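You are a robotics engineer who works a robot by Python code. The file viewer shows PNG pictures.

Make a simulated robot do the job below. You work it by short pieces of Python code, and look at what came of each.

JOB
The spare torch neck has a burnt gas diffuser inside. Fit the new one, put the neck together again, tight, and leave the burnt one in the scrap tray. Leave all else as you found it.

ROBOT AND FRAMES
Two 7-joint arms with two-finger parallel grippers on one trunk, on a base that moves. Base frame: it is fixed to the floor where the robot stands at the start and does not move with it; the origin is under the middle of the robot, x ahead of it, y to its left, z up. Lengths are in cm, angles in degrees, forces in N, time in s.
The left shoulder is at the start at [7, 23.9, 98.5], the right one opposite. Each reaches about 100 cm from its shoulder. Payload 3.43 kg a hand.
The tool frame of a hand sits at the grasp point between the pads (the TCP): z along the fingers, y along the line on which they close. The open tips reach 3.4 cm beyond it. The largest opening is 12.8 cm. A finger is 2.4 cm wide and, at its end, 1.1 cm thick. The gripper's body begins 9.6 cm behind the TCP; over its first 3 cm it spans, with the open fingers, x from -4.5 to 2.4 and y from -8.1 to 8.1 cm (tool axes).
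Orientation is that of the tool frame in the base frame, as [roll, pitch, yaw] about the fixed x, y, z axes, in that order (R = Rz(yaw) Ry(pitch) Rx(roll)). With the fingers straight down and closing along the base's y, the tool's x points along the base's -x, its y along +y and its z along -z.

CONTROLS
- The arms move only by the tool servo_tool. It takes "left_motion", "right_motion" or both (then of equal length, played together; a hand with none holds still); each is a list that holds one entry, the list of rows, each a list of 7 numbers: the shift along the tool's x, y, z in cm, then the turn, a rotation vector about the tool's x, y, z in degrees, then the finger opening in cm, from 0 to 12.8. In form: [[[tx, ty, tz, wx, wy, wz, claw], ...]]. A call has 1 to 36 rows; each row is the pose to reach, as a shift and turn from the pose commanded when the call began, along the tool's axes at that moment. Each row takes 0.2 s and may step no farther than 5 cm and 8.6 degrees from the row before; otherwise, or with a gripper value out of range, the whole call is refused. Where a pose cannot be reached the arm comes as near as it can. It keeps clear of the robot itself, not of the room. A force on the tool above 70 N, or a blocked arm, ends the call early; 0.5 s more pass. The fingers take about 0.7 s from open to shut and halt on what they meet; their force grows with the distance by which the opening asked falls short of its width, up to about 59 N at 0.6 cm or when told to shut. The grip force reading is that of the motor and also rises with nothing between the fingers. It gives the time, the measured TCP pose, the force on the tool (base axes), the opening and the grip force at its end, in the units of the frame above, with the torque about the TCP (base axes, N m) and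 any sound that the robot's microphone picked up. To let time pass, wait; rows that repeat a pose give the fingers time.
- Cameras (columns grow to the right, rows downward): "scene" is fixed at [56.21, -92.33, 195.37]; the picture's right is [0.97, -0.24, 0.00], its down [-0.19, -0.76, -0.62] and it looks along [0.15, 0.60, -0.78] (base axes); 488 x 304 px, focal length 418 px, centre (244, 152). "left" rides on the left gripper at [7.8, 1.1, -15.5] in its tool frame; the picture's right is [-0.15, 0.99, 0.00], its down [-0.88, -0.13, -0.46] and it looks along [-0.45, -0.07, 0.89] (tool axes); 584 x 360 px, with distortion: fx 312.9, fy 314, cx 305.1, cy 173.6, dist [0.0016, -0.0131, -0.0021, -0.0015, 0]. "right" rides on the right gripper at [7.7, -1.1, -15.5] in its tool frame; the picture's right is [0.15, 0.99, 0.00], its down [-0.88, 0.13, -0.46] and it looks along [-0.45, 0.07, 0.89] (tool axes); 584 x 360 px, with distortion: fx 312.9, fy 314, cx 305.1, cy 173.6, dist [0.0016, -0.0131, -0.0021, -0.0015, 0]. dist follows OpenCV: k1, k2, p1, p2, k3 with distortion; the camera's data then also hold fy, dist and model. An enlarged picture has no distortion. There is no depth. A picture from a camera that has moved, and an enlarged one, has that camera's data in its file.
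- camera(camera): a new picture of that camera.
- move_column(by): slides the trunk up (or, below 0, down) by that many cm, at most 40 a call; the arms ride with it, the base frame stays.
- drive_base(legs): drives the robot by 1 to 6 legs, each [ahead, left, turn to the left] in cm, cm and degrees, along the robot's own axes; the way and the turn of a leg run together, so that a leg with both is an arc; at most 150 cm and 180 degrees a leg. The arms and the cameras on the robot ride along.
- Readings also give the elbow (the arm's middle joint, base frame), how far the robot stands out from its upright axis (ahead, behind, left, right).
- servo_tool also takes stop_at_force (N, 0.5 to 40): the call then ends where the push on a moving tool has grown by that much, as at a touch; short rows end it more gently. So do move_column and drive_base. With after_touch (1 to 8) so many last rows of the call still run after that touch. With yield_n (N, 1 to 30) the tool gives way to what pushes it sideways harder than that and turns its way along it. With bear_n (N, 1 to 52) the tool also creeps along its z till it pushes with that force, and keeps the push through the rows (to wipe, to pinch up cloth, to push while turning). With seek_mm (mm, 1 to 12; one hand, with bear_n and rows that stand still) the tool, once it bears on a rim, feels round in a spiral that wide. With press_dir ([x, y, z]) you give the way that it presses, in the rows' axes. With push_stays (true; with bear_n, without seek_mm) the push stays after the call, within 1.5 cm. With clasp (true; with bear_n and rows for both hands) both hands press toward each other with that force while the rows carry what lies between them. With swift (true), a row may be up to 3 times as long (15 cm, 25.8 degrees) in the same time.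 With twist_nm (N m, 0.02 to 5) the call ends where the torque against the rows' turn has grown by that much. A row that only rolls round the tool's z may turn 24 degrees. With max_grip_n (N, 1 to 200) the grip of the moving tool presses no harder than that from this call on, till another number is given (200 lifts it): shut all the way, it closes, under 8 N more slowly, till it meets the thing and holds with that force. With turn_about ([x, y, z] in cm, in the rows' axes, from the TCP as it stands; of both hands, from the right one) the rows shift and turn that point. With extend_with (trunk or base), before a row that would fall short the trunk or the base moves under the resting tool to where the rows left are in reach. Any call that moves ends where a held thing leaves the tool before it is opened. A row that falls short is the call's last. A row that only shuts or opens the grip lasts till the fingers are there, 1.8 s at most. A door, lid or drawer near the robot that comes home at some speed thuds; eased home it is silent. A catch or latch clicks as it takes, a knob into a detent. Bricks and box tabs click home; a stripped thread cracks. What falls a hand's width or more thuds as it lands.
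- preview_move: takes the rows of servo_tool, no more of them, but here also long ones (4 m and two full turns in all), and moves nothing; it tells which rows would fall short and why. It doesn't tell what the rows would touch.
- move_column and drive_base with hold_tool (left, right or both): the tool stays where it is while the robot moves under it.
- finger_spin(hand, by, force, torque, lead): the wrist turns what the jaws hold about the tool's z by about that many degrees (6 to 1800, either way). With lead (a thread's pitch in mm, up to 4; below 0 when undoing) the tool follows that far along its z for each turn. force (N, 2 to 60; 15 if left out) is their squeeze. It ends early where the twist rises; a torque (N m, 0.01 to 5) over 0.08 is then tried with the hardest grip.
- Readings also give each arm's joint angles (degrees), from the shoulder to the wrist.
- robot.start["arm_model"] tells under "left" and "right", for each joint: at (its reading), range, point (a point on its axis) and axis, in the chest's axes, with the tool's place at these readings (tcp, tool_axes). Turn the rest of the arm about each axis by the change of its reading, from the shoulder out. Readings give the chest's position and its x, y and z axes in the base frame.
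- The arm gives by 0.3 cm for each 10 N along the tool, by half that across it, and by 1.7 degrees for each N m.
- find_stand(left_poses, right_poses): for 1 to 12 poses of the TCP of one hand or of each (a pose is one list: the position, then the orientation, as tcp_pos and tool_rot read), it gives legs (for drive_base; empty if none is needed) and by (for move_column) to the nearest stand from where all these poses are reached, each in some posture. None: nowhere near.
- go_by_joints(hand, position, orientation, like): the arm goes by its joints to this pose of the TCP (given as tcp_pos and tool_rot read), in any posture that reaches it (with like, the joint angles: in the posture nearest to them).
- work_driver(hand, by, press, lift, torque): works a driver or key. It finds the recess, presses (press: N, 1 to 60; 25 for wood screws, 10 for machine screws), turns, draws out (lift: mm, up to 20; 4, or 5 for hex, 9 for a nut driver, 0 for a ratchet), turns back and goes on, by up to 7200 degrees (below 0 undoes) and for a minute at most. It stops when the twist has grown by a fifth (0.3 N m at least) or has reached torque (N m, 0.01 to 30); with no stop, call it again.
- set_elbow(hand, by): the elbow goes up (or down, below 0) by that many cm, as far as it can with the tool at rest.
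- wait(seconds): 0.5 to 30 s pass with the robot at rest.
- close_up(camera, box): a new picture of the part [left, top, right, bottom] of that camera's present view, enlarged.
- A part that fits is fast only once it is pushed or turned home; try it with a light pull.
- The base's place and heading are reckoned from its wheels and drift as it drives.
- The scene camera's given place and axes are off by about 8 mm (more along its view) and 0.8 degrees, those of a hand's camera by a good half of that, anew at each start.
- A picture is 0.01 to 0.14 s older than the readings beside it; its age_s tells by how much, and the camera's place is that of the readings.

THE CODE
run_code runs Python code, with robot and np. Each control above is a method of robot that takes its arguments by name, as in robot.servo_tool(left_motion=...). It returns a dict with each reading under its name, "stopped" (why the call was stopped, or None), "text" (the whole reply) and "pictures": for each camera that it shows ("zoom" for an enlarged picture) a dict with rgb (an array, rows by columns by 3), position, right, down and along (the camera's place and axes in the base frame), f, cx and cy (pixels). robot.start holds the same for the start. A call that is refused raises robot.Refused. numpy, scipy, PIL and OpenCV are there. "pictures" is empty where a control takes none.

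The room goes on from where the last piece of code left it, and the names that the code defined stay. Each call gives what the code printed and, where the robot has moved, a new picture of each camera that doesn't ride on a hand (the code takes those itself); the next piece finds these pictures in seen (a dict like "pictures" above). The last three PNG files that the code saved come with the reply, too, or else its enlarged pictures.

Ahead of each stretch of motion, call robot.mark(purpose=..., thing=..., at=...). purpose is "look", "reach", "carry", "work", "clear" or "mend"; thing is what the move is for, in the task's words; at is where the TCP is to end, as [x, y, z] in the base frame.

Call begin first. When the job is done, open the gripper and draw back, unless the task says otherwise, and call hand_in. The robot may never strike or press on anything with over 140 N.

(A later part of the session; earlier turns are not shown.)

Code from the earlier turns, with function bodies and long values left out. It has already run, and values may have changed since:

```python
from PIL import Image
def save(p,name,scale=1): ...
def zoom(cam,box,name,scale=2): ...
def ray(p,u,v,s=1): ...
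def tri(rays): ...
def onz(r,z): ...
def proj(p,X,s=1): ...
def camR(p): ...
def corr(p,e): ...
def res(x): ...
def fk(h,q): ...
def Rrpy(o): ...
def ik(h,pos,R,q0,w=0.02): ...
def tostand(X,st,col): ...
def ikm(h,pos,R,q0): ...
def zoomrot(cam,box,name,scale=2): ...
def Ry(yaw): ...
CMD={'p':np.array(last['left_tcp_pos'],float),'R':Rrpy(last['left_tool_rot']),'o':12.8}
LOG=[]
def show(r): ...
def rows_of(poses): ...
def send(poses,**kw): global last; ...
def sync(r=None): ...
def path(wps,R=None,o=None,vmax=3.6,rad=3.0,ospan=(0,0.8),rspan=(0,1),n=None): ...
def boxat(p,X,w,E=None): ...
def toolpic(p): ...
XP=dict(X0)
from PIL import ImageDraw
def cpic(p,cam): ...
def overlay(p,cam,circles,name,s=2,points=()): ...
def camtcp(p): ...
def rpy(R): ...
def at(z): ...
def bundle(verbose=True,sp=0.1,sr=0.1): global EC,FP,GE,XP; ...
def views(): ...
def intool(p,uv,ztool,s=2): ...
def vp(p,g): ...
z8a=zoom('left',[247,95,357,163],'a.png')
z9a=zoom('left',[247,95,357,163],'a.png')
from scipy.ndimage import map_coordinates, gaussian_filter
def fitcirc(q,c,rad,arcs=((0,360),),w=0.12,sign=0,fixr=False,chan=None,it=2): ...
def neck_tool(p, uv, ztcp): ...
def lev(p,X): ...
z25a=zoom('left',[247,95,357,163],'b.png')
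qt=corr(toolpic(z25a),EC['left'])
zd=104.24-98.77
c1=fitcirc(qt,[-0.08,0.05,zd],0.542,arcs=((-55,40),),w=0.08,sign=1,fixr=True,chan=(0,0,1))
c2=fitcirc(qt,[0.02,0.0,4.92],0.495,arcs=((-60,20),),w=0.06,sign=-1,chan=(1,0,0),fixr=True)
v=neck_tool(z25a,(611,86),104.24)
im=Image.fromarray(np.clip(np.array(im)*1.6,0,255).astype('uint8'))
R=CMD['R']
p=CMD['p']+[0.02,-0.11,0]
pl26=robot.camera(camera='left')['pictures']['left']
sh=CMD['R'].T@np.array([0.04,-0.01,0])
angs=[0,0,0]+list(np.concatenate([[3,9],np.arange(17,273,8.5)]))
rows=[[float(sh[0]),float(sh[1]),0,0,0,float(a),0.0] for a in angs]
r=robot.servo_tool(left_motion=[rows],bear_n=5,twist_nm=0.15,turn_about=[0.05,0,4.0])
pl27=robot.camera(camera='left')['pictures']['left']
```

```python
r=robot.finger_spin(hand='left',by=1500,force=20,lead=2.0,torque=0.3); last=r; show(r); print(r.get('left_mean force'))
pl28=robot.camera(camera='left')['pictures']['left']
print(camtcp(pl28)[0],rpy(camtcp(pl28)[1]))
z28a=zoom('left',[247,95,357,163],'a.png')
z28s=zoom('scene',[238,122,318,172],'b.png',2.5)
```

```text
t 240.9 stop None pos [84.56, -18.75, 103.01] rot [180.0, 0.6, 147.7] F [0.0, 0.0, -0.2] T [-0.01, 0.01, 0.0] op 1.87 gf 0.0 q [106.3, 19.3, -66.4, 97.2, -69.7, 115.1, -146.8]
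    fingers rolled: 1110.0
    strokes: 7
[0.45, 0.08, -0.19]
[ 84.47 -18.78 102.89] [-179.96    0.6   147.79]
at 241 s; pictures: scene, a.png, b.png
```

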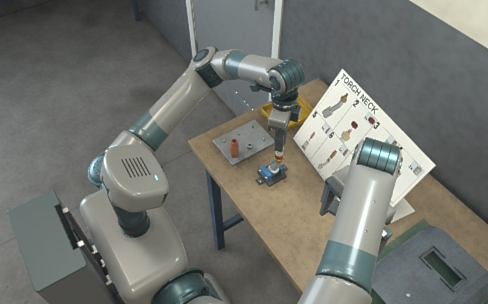

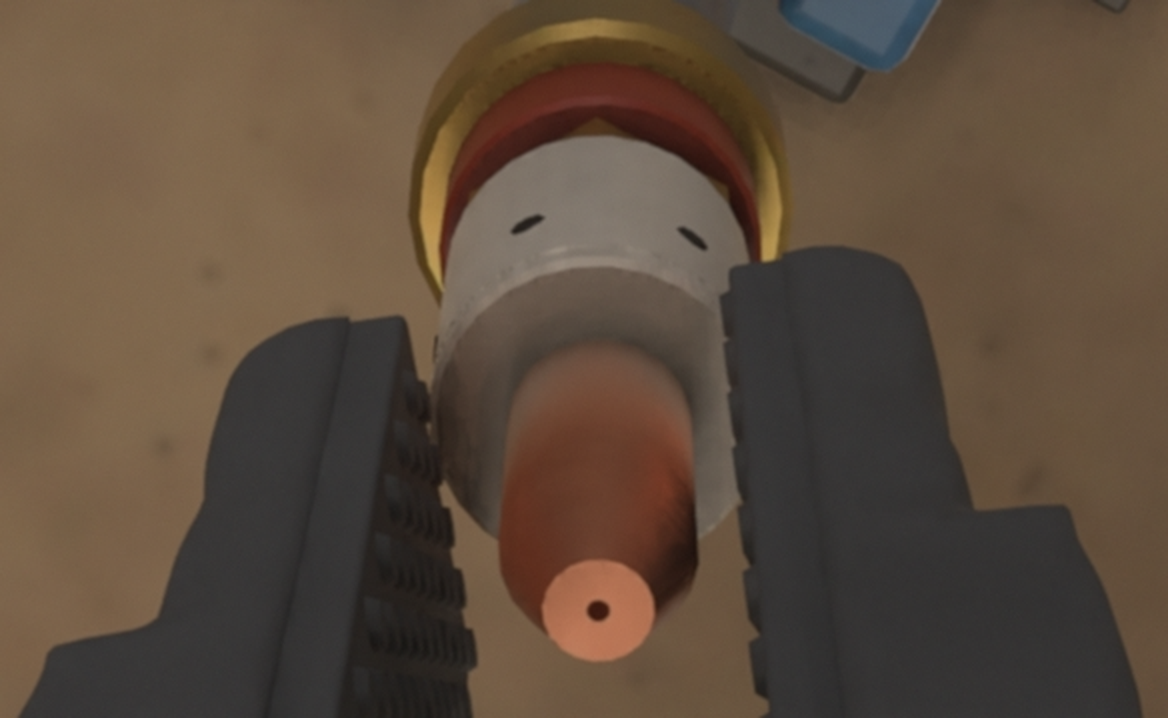

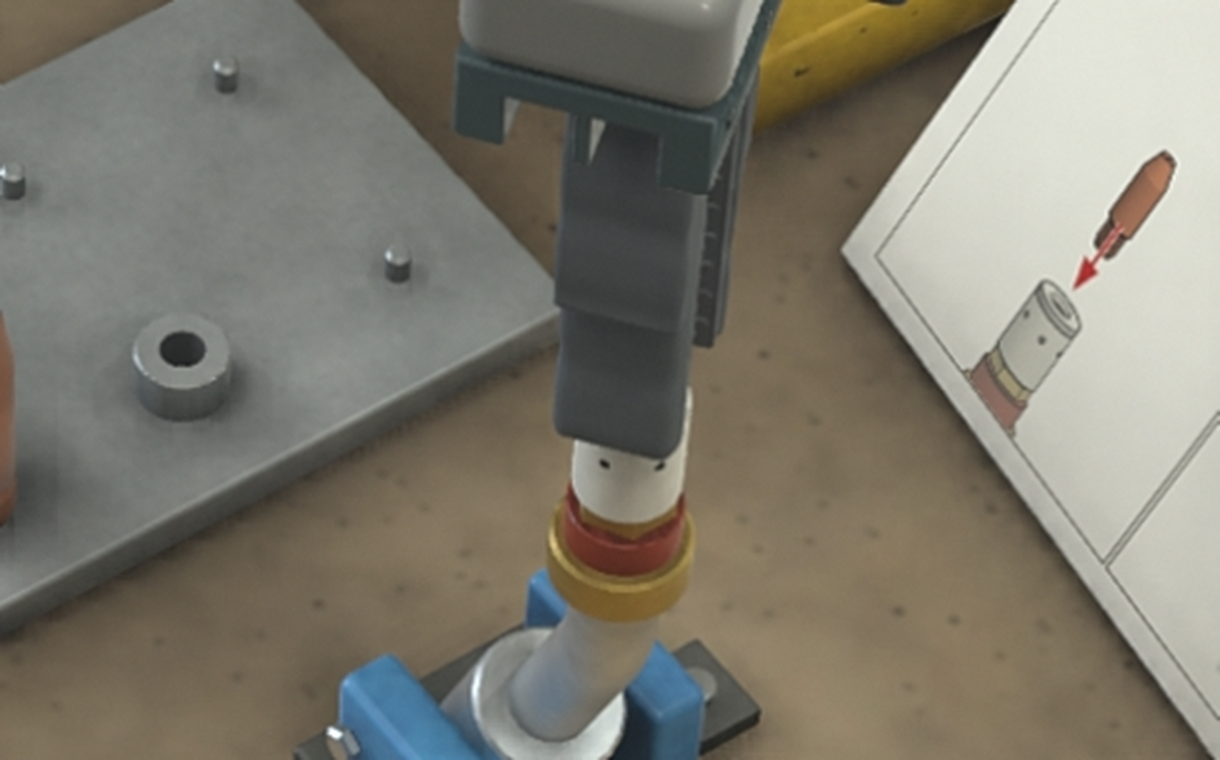

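```python
r=robot.finger_spin(hand='left',by=540,force=20,lead=1.5,torque=0.3); last=r; show(r); print(r.get('left_mean force'))
pl29=robot.camera(camera='left')['pictures']['left']
print(camtcp(pl29)[0],rpy(camtcp(pl29)[1]))
z29a=zoom('left',[247,95,357,163],'a.png')
z29s=zoom('scene',[238,122,318,172],'b.png',2.5)
```

```text
t 295.3 stop None pos [84.36, -18.73, 103.16] rot [180.0, 0.5, 144.8] F [-0.7, -0.5, 0.8] T [0.02, -0.01, -0.01] op 1.84 gf 0.0 q [106.5, 19.4, -66.4, 97.4, -69.4, 115.1, -149.4]
    fingers rolled: 540.0
    strokes: 8
[0.25, 0.65, -0.15]
[ 84.39 -18.77 103.1 ] [179.95   0.57 145.04]
at 295 s; pictures: scene, a.png, b.png
```

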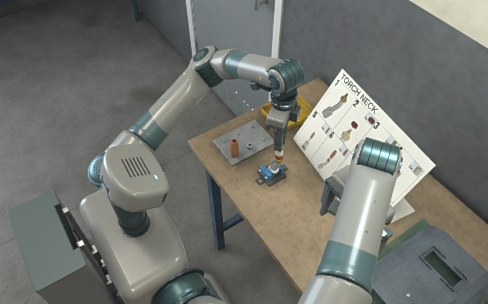

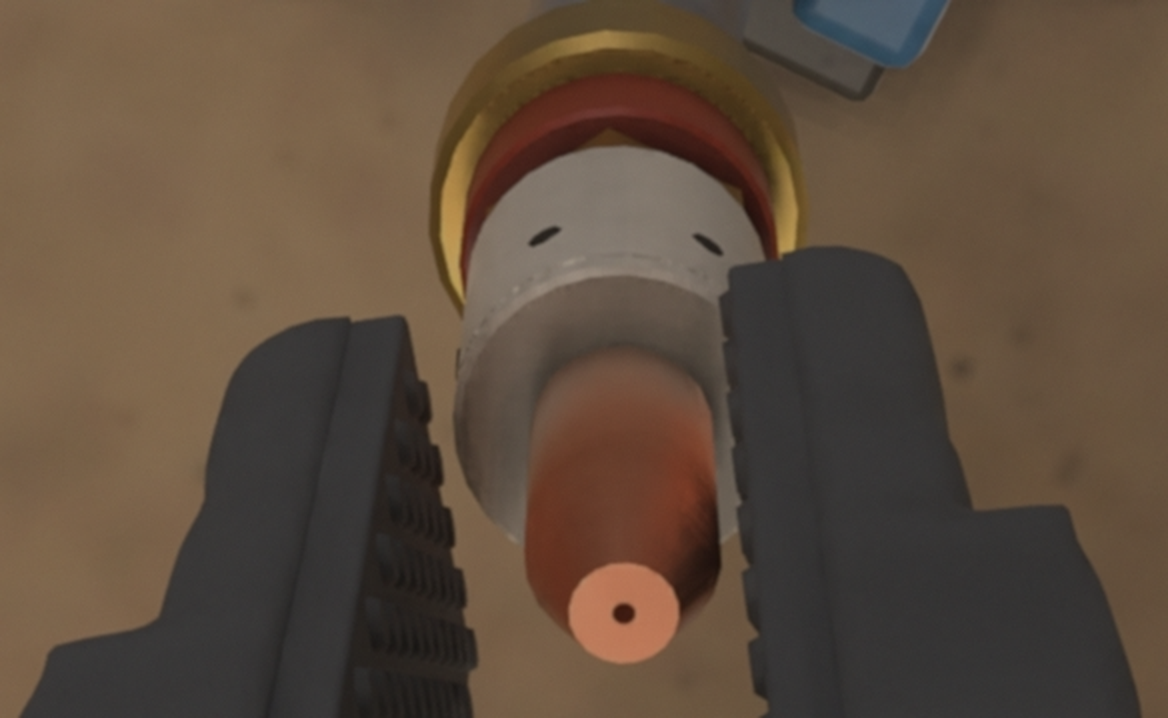

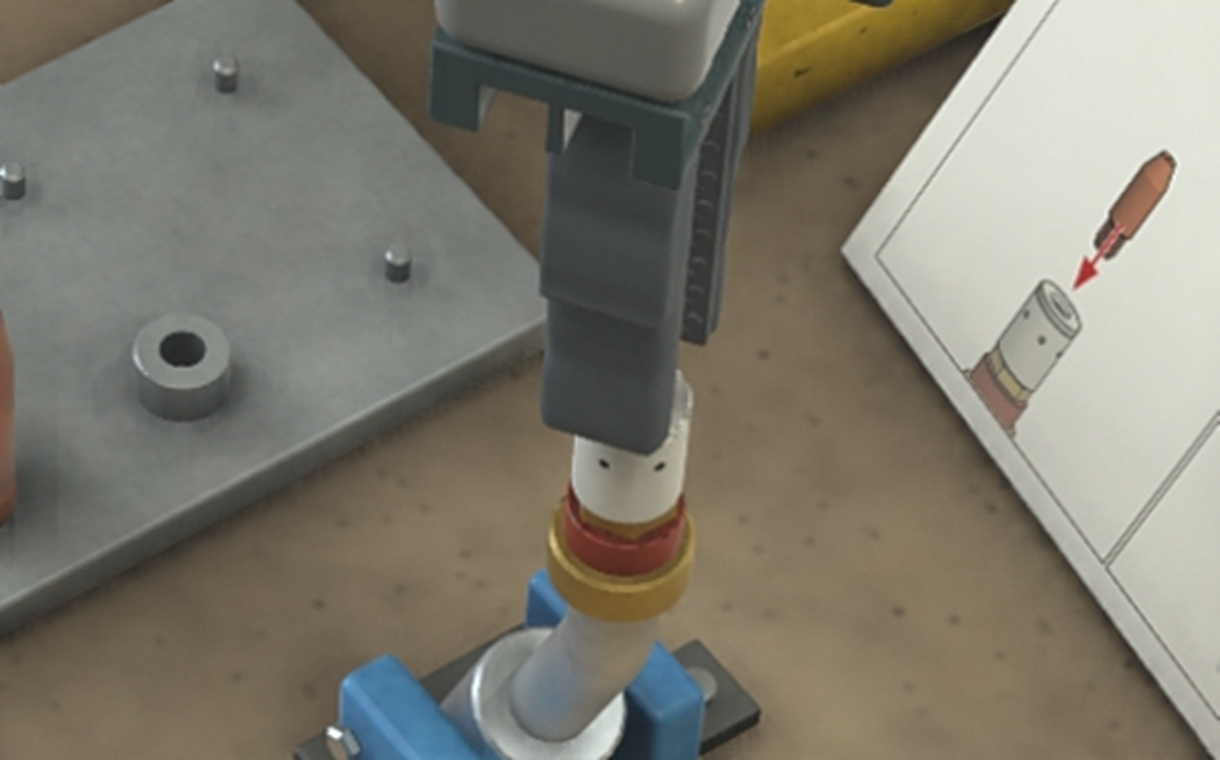

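```python
print(last['left_elbow'])
t,Rr=camtcp(pl29)
tt=intool(z29a,(624,613),103.13-101.57);print(tt,Rr@tt)
CMD['p']=(t+np.array(last['left_tcp_pos']))/2;CMD['R']=Rrpy([180,0.4,144.9]);CMD['o']=1.85
tgt=CMD['p']+Rr@tt;tgt[2]=102.6;print(tgt)
robot.mark(purpose='work',thing='contact tip',at=[float(v) for v in tgt])
ps_=path([tgt],R=Ry(250),o=2.3,n=21)
r=send(ps_,max_grip_n=200);print(r['left_elbow'])
pl30=robot.camera(camera='left')['pictures']['left']
print(camtcp(pl30)[0],rpy(camtcp(pl30)[1]))
z30a=zoom('left',[247,95,357,163],'a.png')
z30s=zoom('scene',[238,122,318,172],'b.png',2.5)
```

```text
[68.85, 7.56, 111.29]
[-0.2   0.15  1.56] [ 0.27  0.   -1.56]
[ 84.64 -18.75 102.6 ]
t 299.9 stop None pos [84.73, -18.85, 102.56] rot [-179.8, 0.3, -109.7] F [0.7, 0.7, 0.1] T [0.03, 0.03, -0.01] op 2.29 gf 0.0 q [128.8, 21.7, -99.4, 97.1, -54.3, 91.5, -57.1]
    left joints allow a turn about the tool's z of: [120.0, -260.0]
[61.65, 6.44, 123.31]
[ 84.75 -18.78 102.7 ] [-179.77    0.28 -109.75]
at 300 s; pictures: scene, a.png, b.png
```

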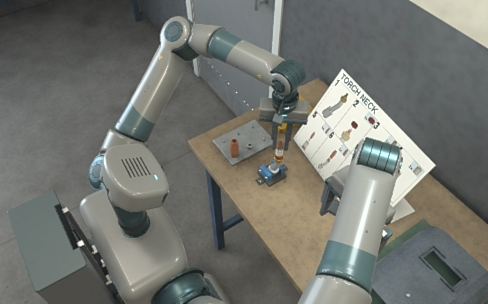

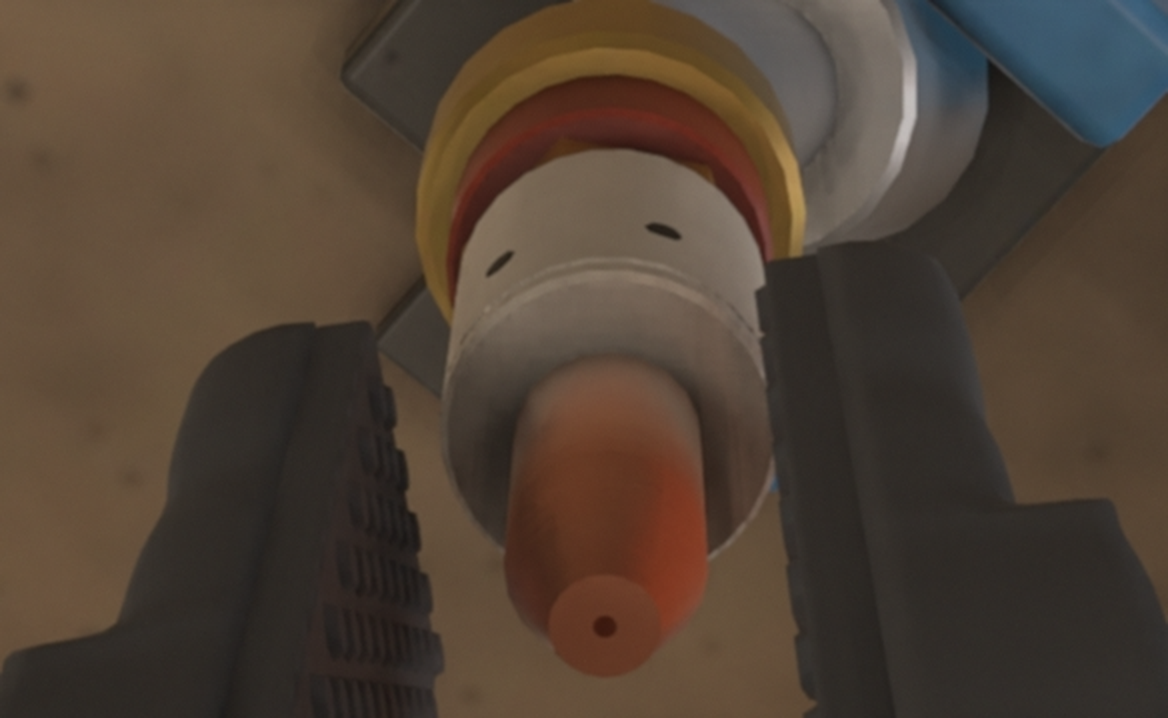

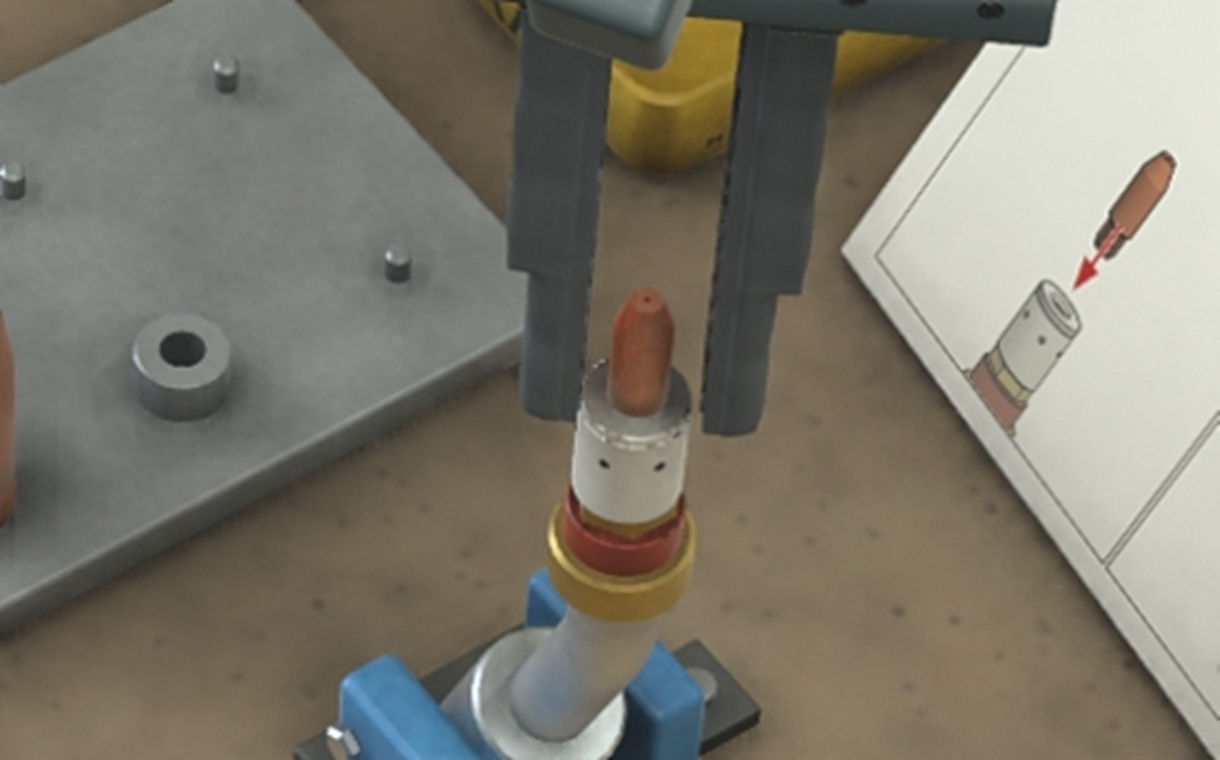

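```python
R=CMD['R'];p=CMD['p']+R@np.array([0,0.04,0.1])
r=send([(p,R,1.6),(p,R,0.0),(p,R,0.0),(p,R,0.0)])
z31a=zoom('left',[247,95,357,163],'a.png')
r=send([(p,Ry(250-a),0.0) for a in list(range(2,30,2))],twist_nm=0.3)
z32a=zoom('left',[247,95,357,163],'b.png')
```

```text
t 300.7 stop None pos [84.63, -18.8, 102.57] rot [-179.8, 0.3, -109.7] F [0.4, 0.5, 1.3] T [-0.01, -0.01, -0.01] op 1.04 gf 58.8 q [128.8, 21.8, -99.4, 97.2, -54.3, 91.5, -57.1]
    left joints allow a turn about the tool's z of: [120.0, -260.0]
t 305.1 stop None pos [84.64, -18.83, 102.55] rot [179.8, 0.5, -137.5] F [-1.0, 1.3, 2.7] T [0.02, 0.02, 0.11] op 1.04 gf 58.5 q [125.2, 22.0, -94.2, 97.1, -57.0, 95.2, -82.4]
    left joints allow a turn about the tool's z of: [100.0, -290.0]
at 305 s; pictures: scene, a.png, b.png
```

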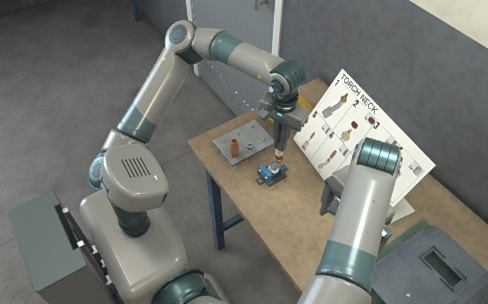

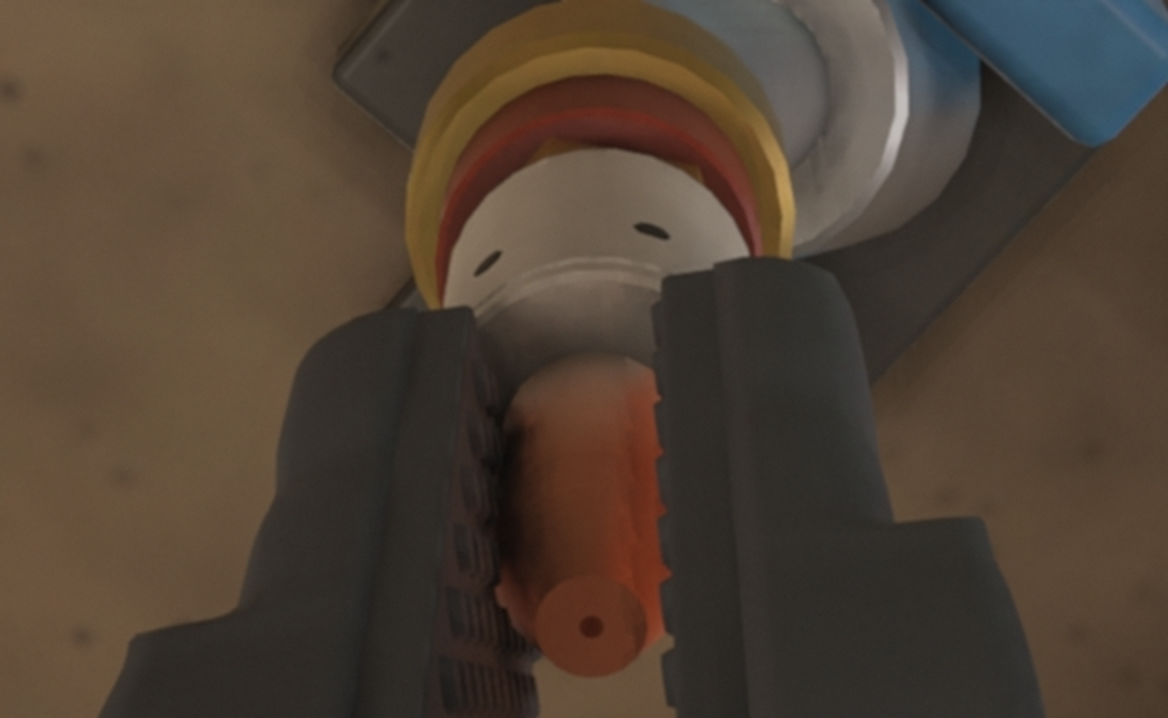

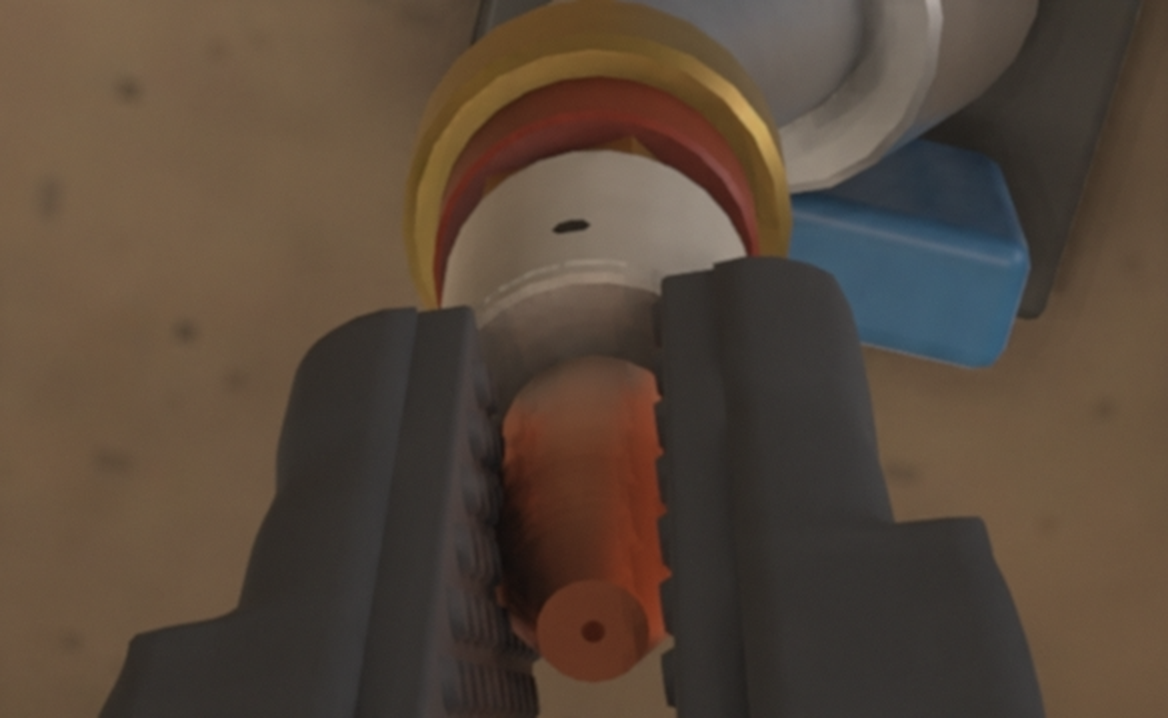

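```python
def crop(p,b,s=7,g=1.8):
    im=Image.fromarray(p['rgb']).crop(b);im=im.resize((im.width*s,im.height*s),Image.BICUBIC);return np.clip(np.array(im)*g,0,255).astype('uint8')
Image.fromarray(np.hstack([crop(z31a,(245,165,345,350),5),crop(z32a,(245,165,345,350),5)])).save('a.png')
Image.fromarray(np.hstack([crop(z8a,(245,165,345,350),5),crop(z28a,(245,165,355,350),5),crop(z29a,(255,165,365,350),5)])).save('b.png')
print(LOG[-1]['text'])
```

```text
clock: 305.1
left_tcp_pos: [84.64, -18.83, 102.55]
left_tool_rot: [179.8, 0.5, -137.5]
left_ft_force: [-1.0, 1.3, 2.7]
left_wrist_torque: [0.02, 0.02, 0.11]
left_opening: 1.04
left_finger_force: 58.5
left_joint angles: [125.2, 22.0, -94.2, 97.1, -57.0, 95.2, -82.4]
left_elbow: [62.7, 7.07, 121.6]
right_tcp_pos: [87.78, -55.62, 115.03]
right_tool_rot: [179.8, -0.1, -159.7]
right_ft_force: [0.2, -0.6, -0.1]
right_wrist_torque: [0.01, -0.01, 0.02]
right_opening: 12.8
right_finger_force: 0.1
right_joint angles: [-6.4, 144.0, 34.6, 101.1, 146.9, -94.6, 34.4]
right_elbow: [66.7, -82.08, 133.53]
left joints allow a turn about the tool's z of: [100.0, -290.0]
trunk travel left (down, up): [-46.2, 47.8]
robot x, y, heading: [37.75, -42.11, 20.2]
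stands out: [56.9, 29.9, 43.6, 56.5]
chest position: [37.85, -41.76, 97.98]
chest axes: [[0.9384, 0.3456, -0.0029], [-0.3456, 0.9384, 0.0006], [0.0029, 0.0004, 1.0]]
at 305 s; pictures: a.png, b.png
```

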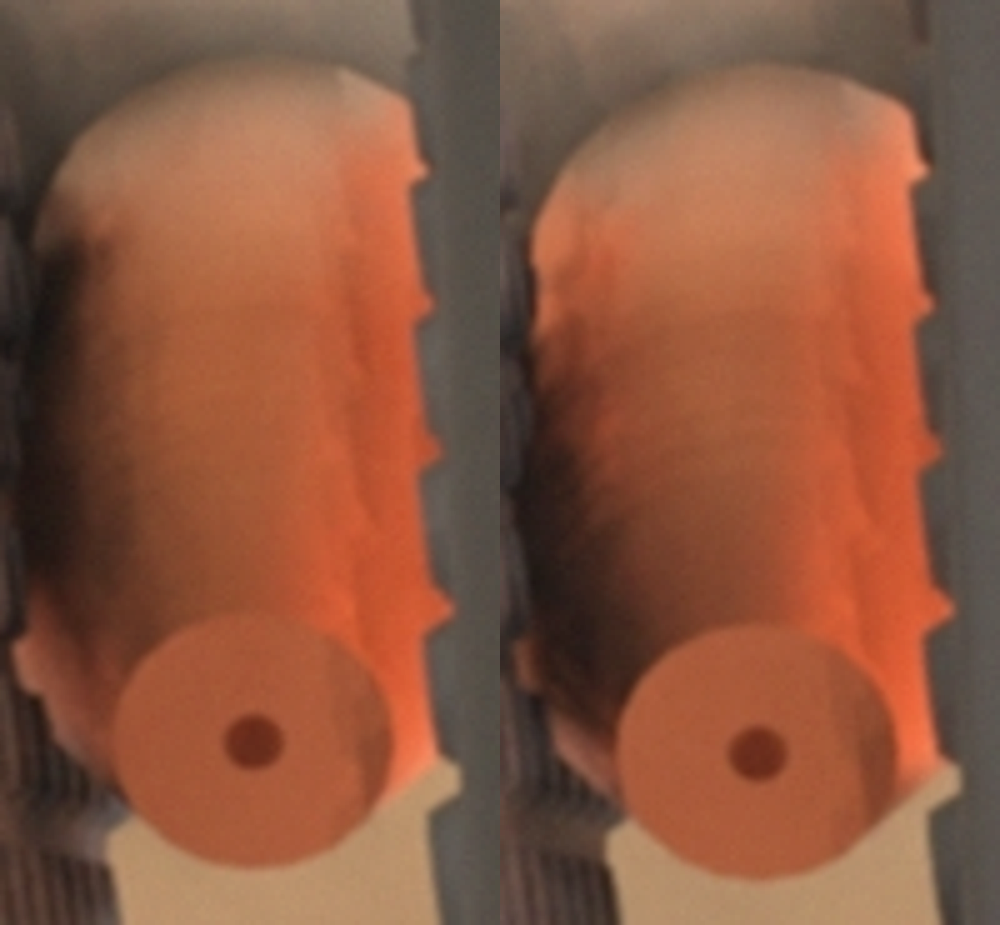

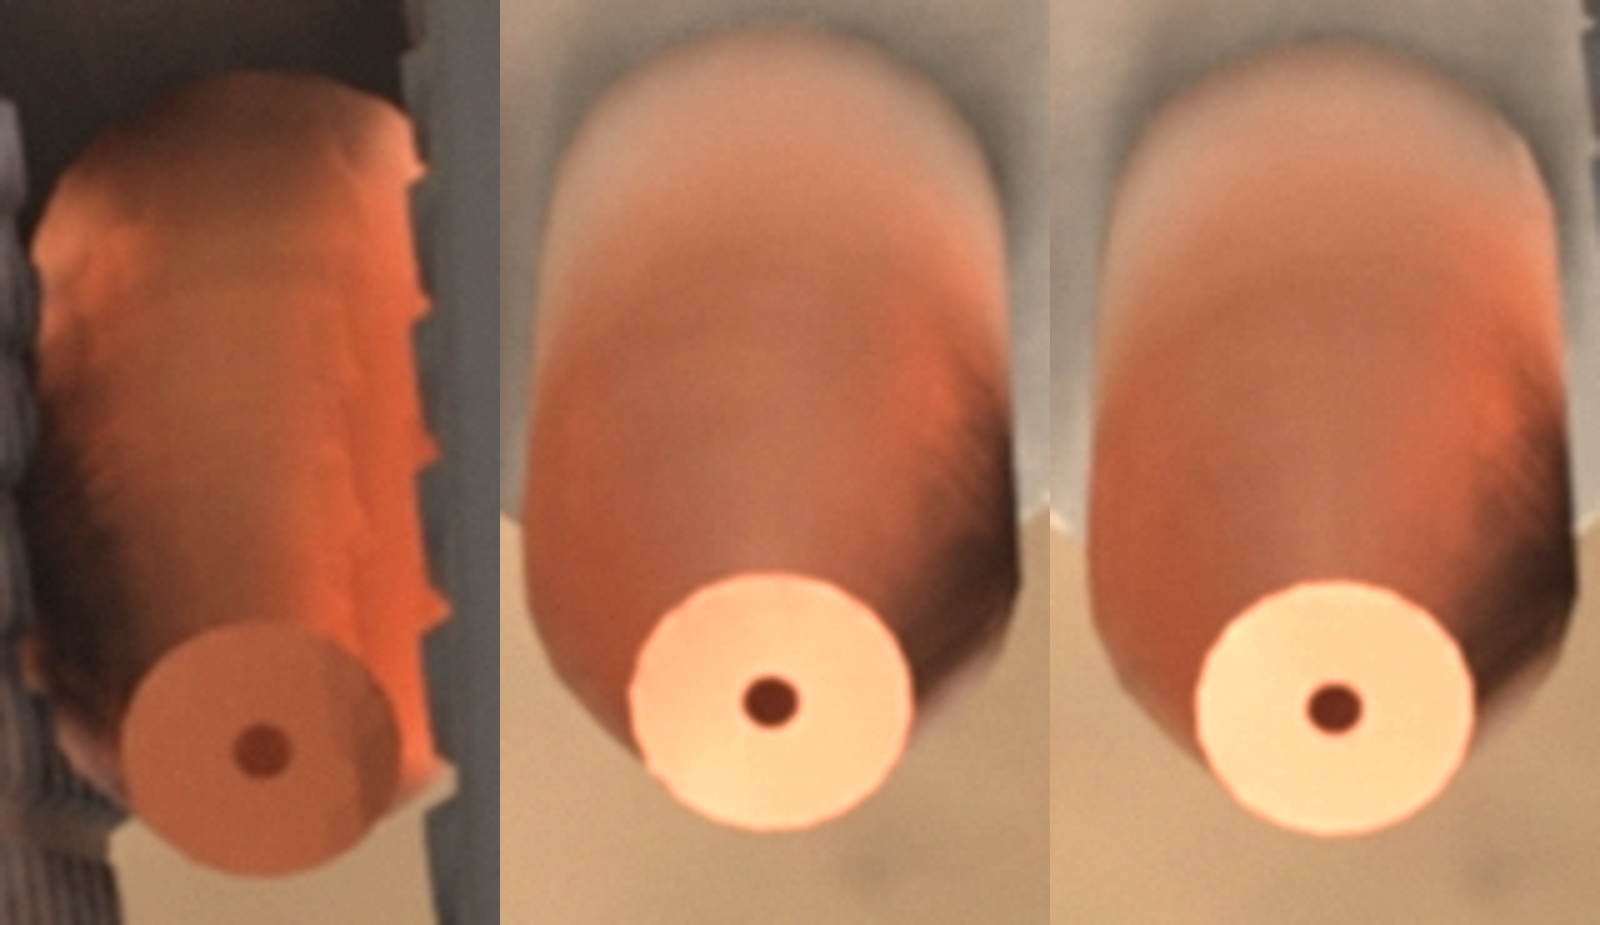

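```python
def outline(p,uv,ztool,rad,arcs,w=0.035,chan=(1,0.3,0)):
    q=corr(toolpic(p),EC['left']);c=onz(ray(q,*uv,2),ztool)
    g=gaussian_filter(p['rgb'].astype(float)@np.array(chan,float),0.6)
    A=[];Rr_=[]
    for a0,a1 in arcs:
        for a in np.radians(np.arange(a0,a1,1.0)):
            d=np.array([np.cos(a),np.sin(a),0]);rs=np.linspace(rad-w,rad+w,41)
            uvv=np.array([proj(q,c+d*r_) for r_ in rs]);v=map_coordinates(g,[uvv[:,1],uvv[:,0]],order=3)
            dv=np.abs(np.gradient(v))**3;A.append(a);Rr_.append((dv*rs).sum()/dv.sum())
    return np.array(A),np.array(Rr_)
def harm(A,Rr_,ns):
    out={}
    B=np.array([f(k*A) for k in range(1,6) for f in (np.cos,np.sin)]+[np.ones_like(A)]).T
    res_=Rr_-B@np.linalg.lstsq(B,Rr_,rcond=None)[0]
    res_=np.clip(res_,-0.005,0.005)
    for n in ns: out[n]=2*np.mean(res_*np.exp(1j*n*A))
    return out
for nm,p,uv,zt_,yaw in (('9',z9a,(588,626),1.1,128.06),('28',z28a,(598,610),1.38,147.75),('29',z29a,(624,613),1.56,144.9),('30',z30a,(604,626),1.05,250.27),('31',z31a,(591,626),1.0,250.3),('32',z32a,(593,631),1.0,222.5),('8',z8a,(595,629),1.05,222.1)):
    A,Rr_=outline(p,uv,zt_,0.305,((0,360),))
    h=harm(A,Rr_,(12,14,16,18,20,22,24,28,32))
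    n=max(h,key=lambda k:abs(h[k]))
    print(nm,{k:round(abs(v)*1e4) for k,v in h.items()},n,'base phase',{k:round((yaw-np.degrees(np.angle(h[k]))/k)%(360/k),1) for k in (16,20,24)})
```

```text
9 {12: 8, 14: 3, 16: 5, 18: 3, 20: 15, 22: 2, 24: 2, 28: 2, 32: 1} 20 base phase {16: np.float64(6.8), 20: np.float64(1.9), 24: np.float64(0.4)}
28 {12: 2, 14: 1, 16: 2, 18: 2, 20: 13, 22: 2, 24: 1, 28: 1, 32: 0} 20 base phase {16: np.float64(9.6), 20: np.float64(7.5), 24: np.float64(5.6)}
29 {12: 3, 14: 1, 16: 1, 18: 3, 20: 12, 22: 1, 24: 1, 28: 1, 32: 0} 20 base phase {16: np.float64(3.6), 20: np.float64(4.8), 24: np.float64(14.4)}
30 {12: 6, 14: 7, 16: 3, 18: 7, 20: 16, 22: 2, 24: 2, 28: 6, 32: 4} 20 base phase {16: np.float64(8.0), 20: np.float64(6.1), 24: np.float64(9.9)}
31 {12: 4, 14: 2, 16: 8, 18: 4, 20: 12, 22: 2, 24: 5, 28: 1, 32: 1} 20 base phase {16: np.float64(3.1), 20: np.float64(5.2), 24: np.float64(11.3)}
32 {12: 7, 14: 7, 16: 2, 18: 5, 20: 10, 22: 3, 24: 1, 28: 2, 32: 2} 20 base phase {16: np.float64(0.0), 20: np.float64(17.2), 24: np.float64(12.7)}
8 {12: 8, 14: 3, 16: 9, 18: 4, 20: 13, 22: 2, 24: 2, 28: 2, 32: 3} 20 base phase {16: np.float64(6.5), 20: np.float64(3.8), 24: np.float64(7.8)}
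at 305 s; pictures: none, as the robot has not moved
```

```python
p=CMD['p'].copy()
r=send([(p,Ry(222-a),0.0) for a in (3,7,11,15,19,23,27)],twist_nm=0.25)
ph=[]
for box in ([253,115,350,175],[250,112,347,172],[255,118,352,178]):
    z33=zoom('left',box,'b.png')
    X=intool(z32a,(593,631),1.0);uv=proj(corr(toolpic(z33),EC['left']),X,2)
    A,Rr_=outline(z33,uv,1.0,0.305,((0,360),));h=harm(A,Rr_,(20,))[20]
    print(round(abs(h)*1e4),(r['left_tool_rot'][2]%360-np.degrees(np.angle(h))/20)%18)
```

```text
t 307.5 stop None pos [84.66, -18.82, 102.54] rot [179.9, 0.3, -164.7] F [2.0, 2.5, 0.5] T [0.1, 0.01, 0.02] op 1.03 gf 59.1 q [121.7, 22.2, -89.2, 97.3, -59.6, 98.4, -107.4]
    left joints allow a turn about the tool's z of: [70.0, -320.0]
5 10.443081140616073
5 11.307785865635822
2 13.301164589490241
at 308 s; pictures: scene, b.png
```

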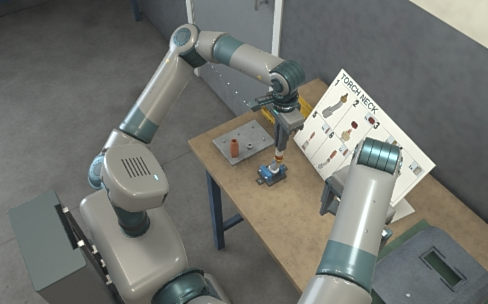

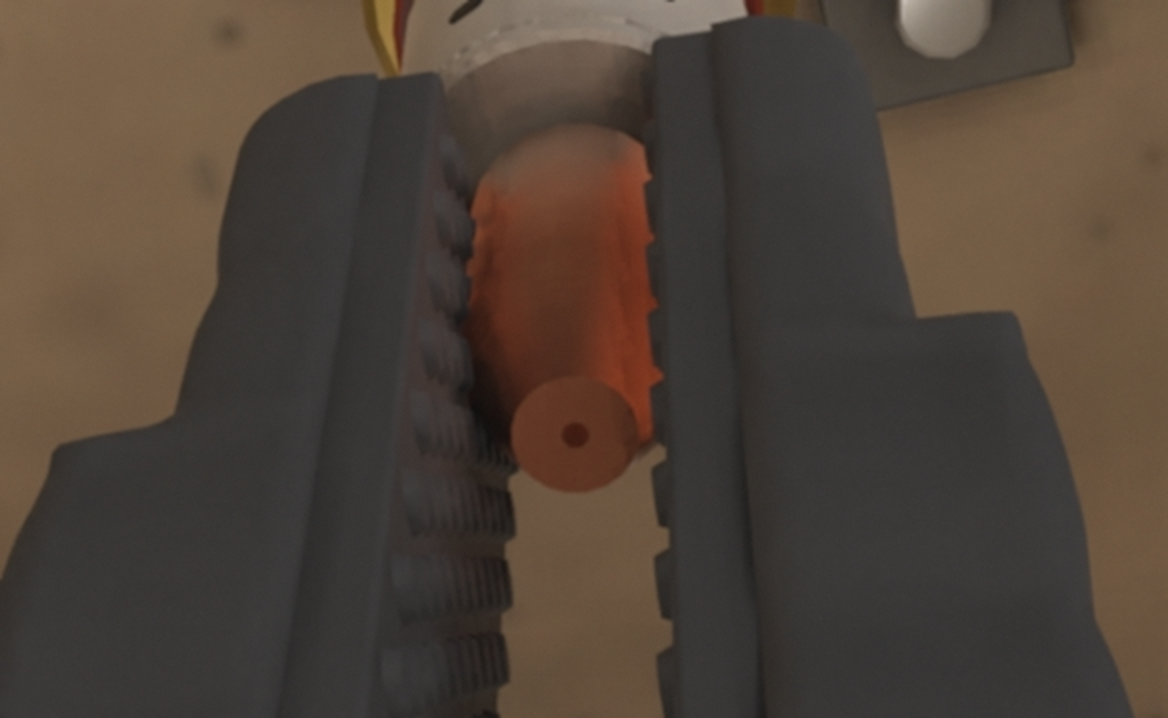

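```python
X=intool(z33,(575,434),1.0);print(X,intool(z32a,(593,631),1.0))
def phase(p,X,yaw,rad=0.305,arcs=((0,360),),w=0.035,chan=(1,0.3,0)):
    uv=proj(corr(toolpic(p),EC['left']),X,2)
    A,Rr_=outline(p,uv,X[2],rad,arcs,w,chan);h=harm(A,Rr_,(20,))[20]
    return round(abs(h)*1e4),round(float((yaw-np.degrees(np.angle(h))/20)%18),1),A,Rr_
import matplotlib; matplotlib.use('Agg'); import matplotlib.pyplot as plt
fig,ax=plt.subplots(5,1,figsize=(14,11))
for i,(nm,p,XX,yaw) in enumerate((('29',z29a,intool(z29a,(624,613),1.56),144.9),('30',z30a,intool(z30a,(604,626),1.05),250.27),('31',z31a,intool(z31a,(591,626),1.0),250.3),('32',z32a,intool(z32a,(593,631),1.0),222.5),('33',z33,X,195.3))):
    a,phs,A,Rr_=phase(p,XX,yaw);print(nm,a,phs)
    ax[i].plot((yaw-np.degrees(A))%360,Rr_,'.-');ax[i].set_ylim(0.29,0.325);ax[i].set_xticks(np.arange(0,361,18));ax[i].grid();ax[i].set_title(nm)
plt.tight_layout();plt.savefig('a.png',dpi=90)
```

```text
[-0. -0.  1.] [-0.04 -0.    1.  ]
Traceback (most recent call last):
  File "code58", line 7, in <module>
    import matplotlib; matplotlib.use('Agg'); import matplotlib.pyplot as plt
    ^^^^^^^^^^^^^^^^^
ModuleNotFoundError: No module named 'matplotlib'
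at 308 s; pictures: none, as the robot has not moved
```

```python
def plotset(sets,name,rad=0.305,**kw):
    im=Image.new('RGB',(1460,170*len(sets)),'white');d=ImageDraw.Draw(im)
    for i,(nm,p,XX,yaw) in enumerate(sets):
        a,phs,A,Rr_=phase(p,XX,yaw,rad,**kw);print(nm,a,phs)
        for g_ in range(0,361,18): d.line([10+4*g_,170*i,10+4*g_,170*i+165],fill=(200,200,200))
        m=np.median(Rr_)
        for a_,r_ in zip((yaw-np.degrees(A))%360,Rr_):
            y=170*i+85-np.clip((r_-m)*7000,-80,80);d.ellipse([8+4*a_,y-2,12+4*a_,y+2],fill=(0,0,200))
        d.text((12,170*i+2),nm,fill=(200,0,0))
    im.save(name)
SETS=[('29',z29a,intool(z29a,(624,613),1.56),144.9),('30',z30a,intool(z30a,(604,626),1.05),250.27),('31',z31a,intool(z31a,(591,626),1.0),250.3),('32',z32a,intool(z32a,(593,631),1.0),222.5),('33',z33,X,195.3)]
plotset(SETS,'a.png')
```

```text
29 12 4.8
30 16 6.1
31 12 5.2
32 10 17.2
33 11 17.4
at 308 s; pictures: a.png
```

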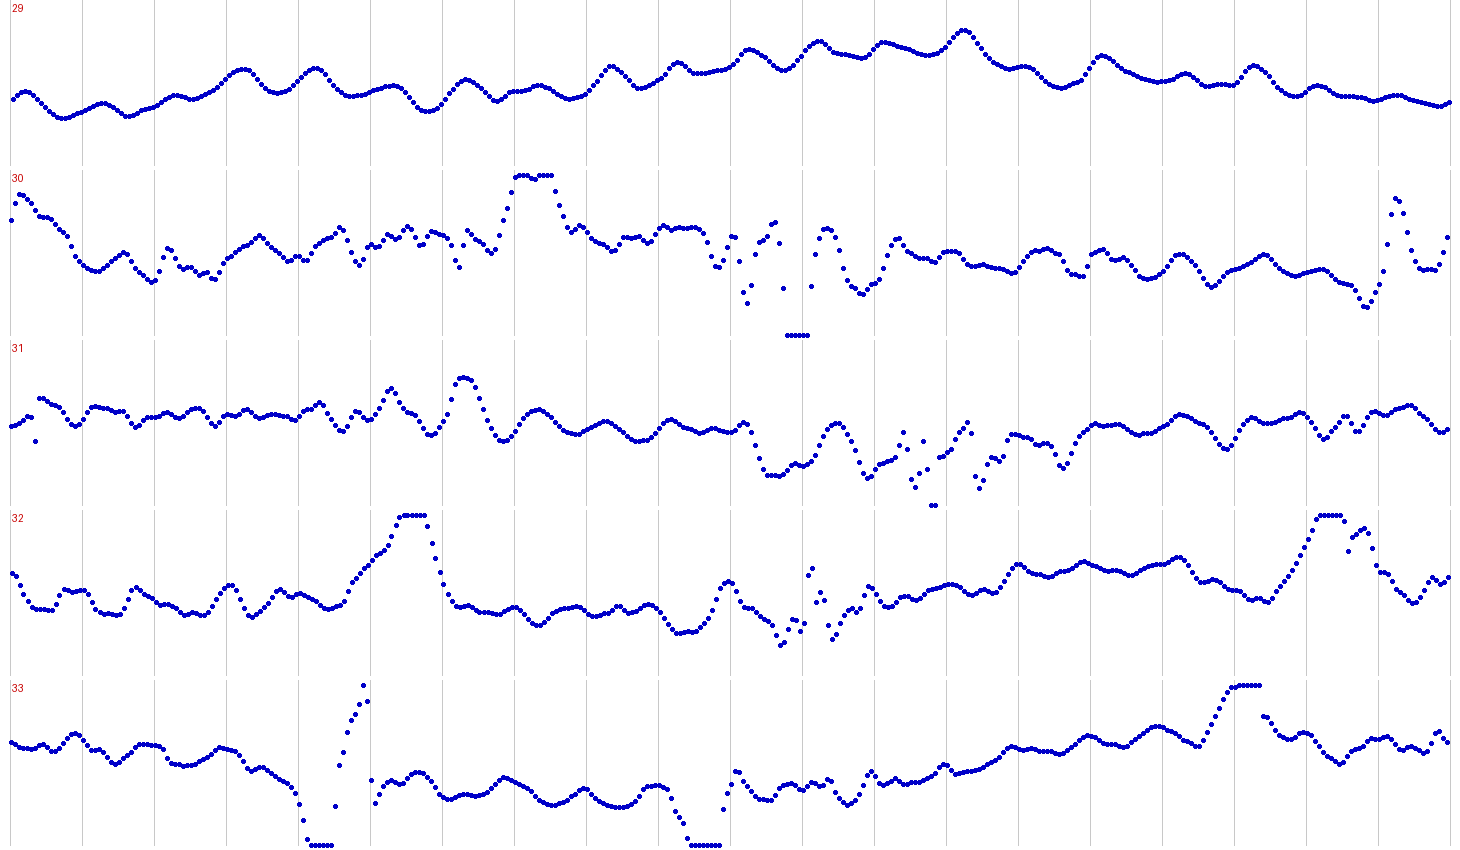

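```python
print(CMD['p'])
NZ=XP['nzp'].copy()
robot.mark(purpose='reach',thing='nozzle',at=[NZ[0],NZ[1],87.3])
R=CMD['R'];p=CMD['p'].copy();CMD['o']=2.4
ps_=path([[p[0],p[1],108.0],[76.5,-9.6,103.0],[NZ[0],NZ[1],97.0],[NZ[0],NZ[1],87.3]],R=Ry(222),o=4.4,ospan=(0.1,0.5),rspan=(0.1,0.7),rad=2.6,vmax=3.6)
r=send([(p,R,2.4)]+ps_)
pl34=robot.camera(camera='left')['pictures']['left']
print(CMD['p'],camtcp(pl34)[0],rpy(camtcp(pl34)[1]))
z34a=zoom('left',[215,95,395,230],'a.png')
z34s=zoom('scene',[208,120,308,185],'b.png',2.5)
qt=corr(toolpic(z34a),EC['left'])
zt_=(camtcp(pl34)[0][2]+r['left_tcp_pos'][2])/2-NZ[2]
print(zt_,fitcirc(qt,[0,0,zt_],0.83,w=0.2,sign=1,chan=(1,0,0)))
```

```text
[ 84.6  -18.74 102.5 ]
t 312.1 stop None pos [73.36, -6.16, 87.26] rot [-179.8, 0.2, -138.0] F [-1.3, -0.3, 0.3] T [0.0, 0.02, 0.0] op 4.41 gf 0.1 q [116.5, 47.6, -100.2, 127.2, -70.6, 86.9, -80.6]
    left joints allow a turn about the tool's z of: [90.0, -270.0]
[73.38 -6.12 87.3 ] [73.35 -6.27 87.31] [-179.78    0.24 -137.91]
-2.9893234420119654 (array([-0.09, -0.03, -2.99]), np.float64(0.8511753053431618), 0.0005861856547482724)
at 312 s; pictures: scene, a.png, b.png
```

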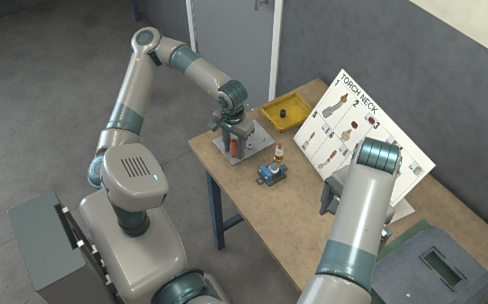

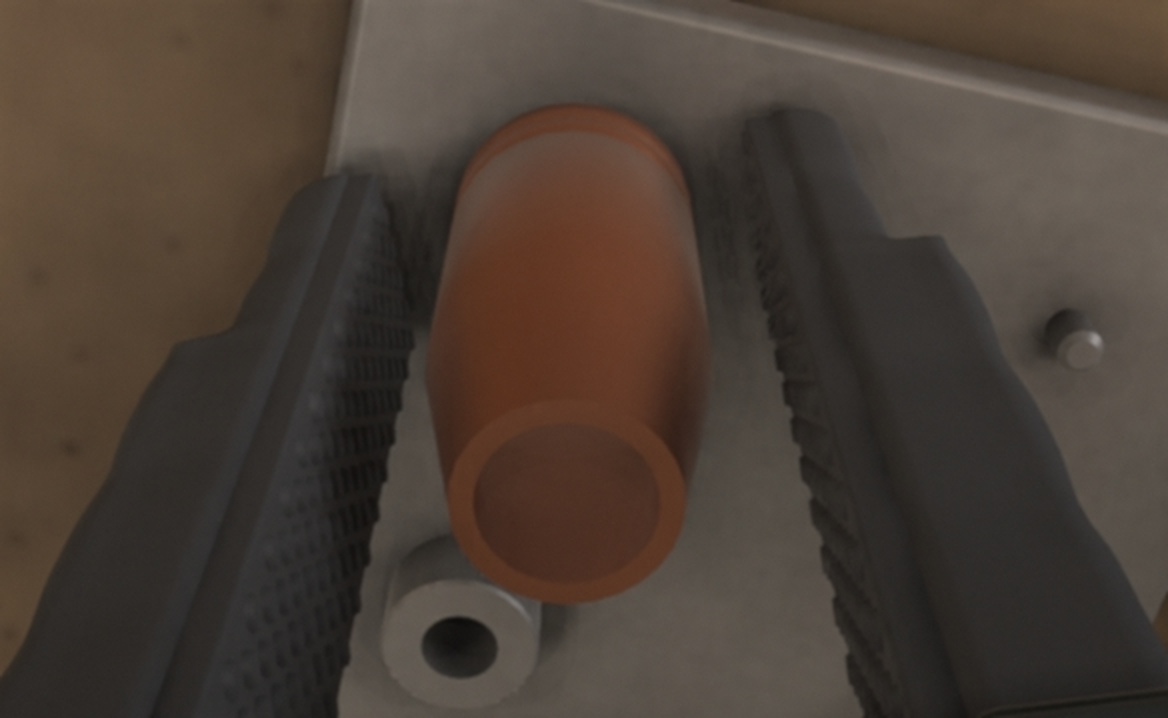

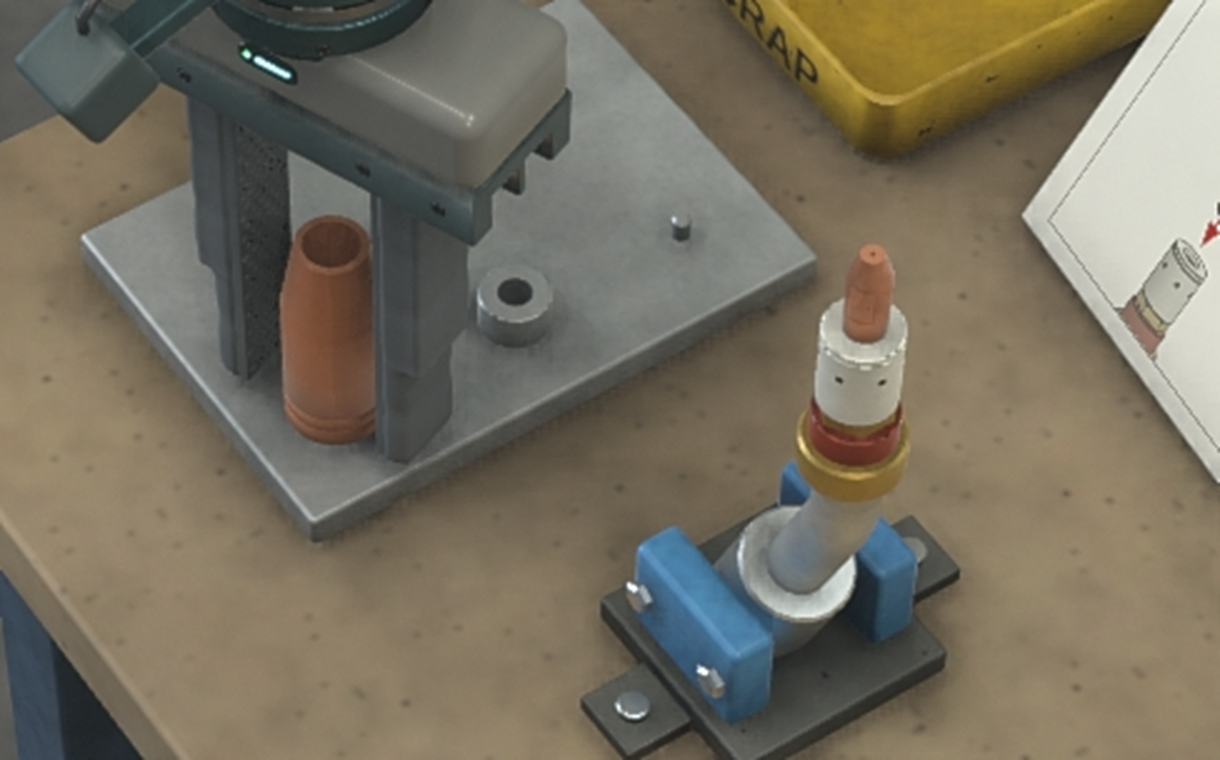

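```python
R=CMD['R'];p=CMD['p']+R@np.array([-0.04,-0.02,0.0])
r=send([(p,R,3.5),(p,R,0.0),(p,R,0.0)],max_grip_n=45)
z35a=zoom('left',[215,95,395,230],'a.png')
qt=corr(toolpic(z35a),EC['left']);ntop=fitcirc(qt,[0,0,-2.99],0.85,w=0.2,sign=1,chan=(1,0,0))[0];print(ntop)
NA=np.array([84.60,-18.72])
robot.mark(purpose='carry',thing='nozzle',at=[NA[0],NA[1],98.7])
ps_=path([[p[0],p[1],96.5],[79.0,-12.4,108.5],[NA[0],NA[1],109.8],[NA[0],NA[1],103.9]],rad=2.5,vmax=3.3)
for q_,_,_ in ps_[-9:]: print(q_)
r=send(ps_)
pl36=robot.camera(camera='left')['pictures']['left']
print(CMD['p'],camtcp(pl36)[0],rpy(camtcp(pl36)[1]))
z36a=zoom('left',[242,80,362,154],'b.png')
z36s=zoom('scene',[238,122,318,172],'c.png',2.5)
```

```text
t 313.5 stop None pos [73.38, -6.09, 87.39] rot [-179.8, 0.1, -138.0] F [-0.7, 0.3, 0.3] T [0.02, 0.0, 0.0] op 2.95 gf 41.1 q [116.4, 47.5, -100.2, 126.9, -70.4, 87.0, -80.8]
    left joints allow a turn about the tool's z of: [90.0, -270.0]
[-0.03 -0.01 -2.99]
[ 78.2  -11.5  106.75]
[ 79.83 -13.33 108.57]
[ 81.71 -15.46 109.13]
[ 83.44 -17.41 109.46]
[ 84.53 -18.64 108.19]
[ 84.6  -18.72 106.36]
[ 84.6  -18.72 105.01]
[ 84.6  -18.72 104.18]
[ 84.6  -18.72 103.9 ]
t 317.6 stop None pos [84.66, -18.84, 104.04] rot [-179.9, 0.2, -137.8] F [0.7, -0.5, -1.3] T [-0.01, 0.02, 0.01] op 2.95 gf 40.8 q [126.0, 21.7, -93.7, 95.3, -56.0, 96.3, -83.7]
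    left joints allow a turn about the tool's z of: [90.0, -290.0]
[ 84.6  -18.72 103.9 ] [ 84.82 -18.7  103.98] [-179.87    0.03 -137.91]
at 318 s; pictures: scene, a.png, b.png, c.png
```

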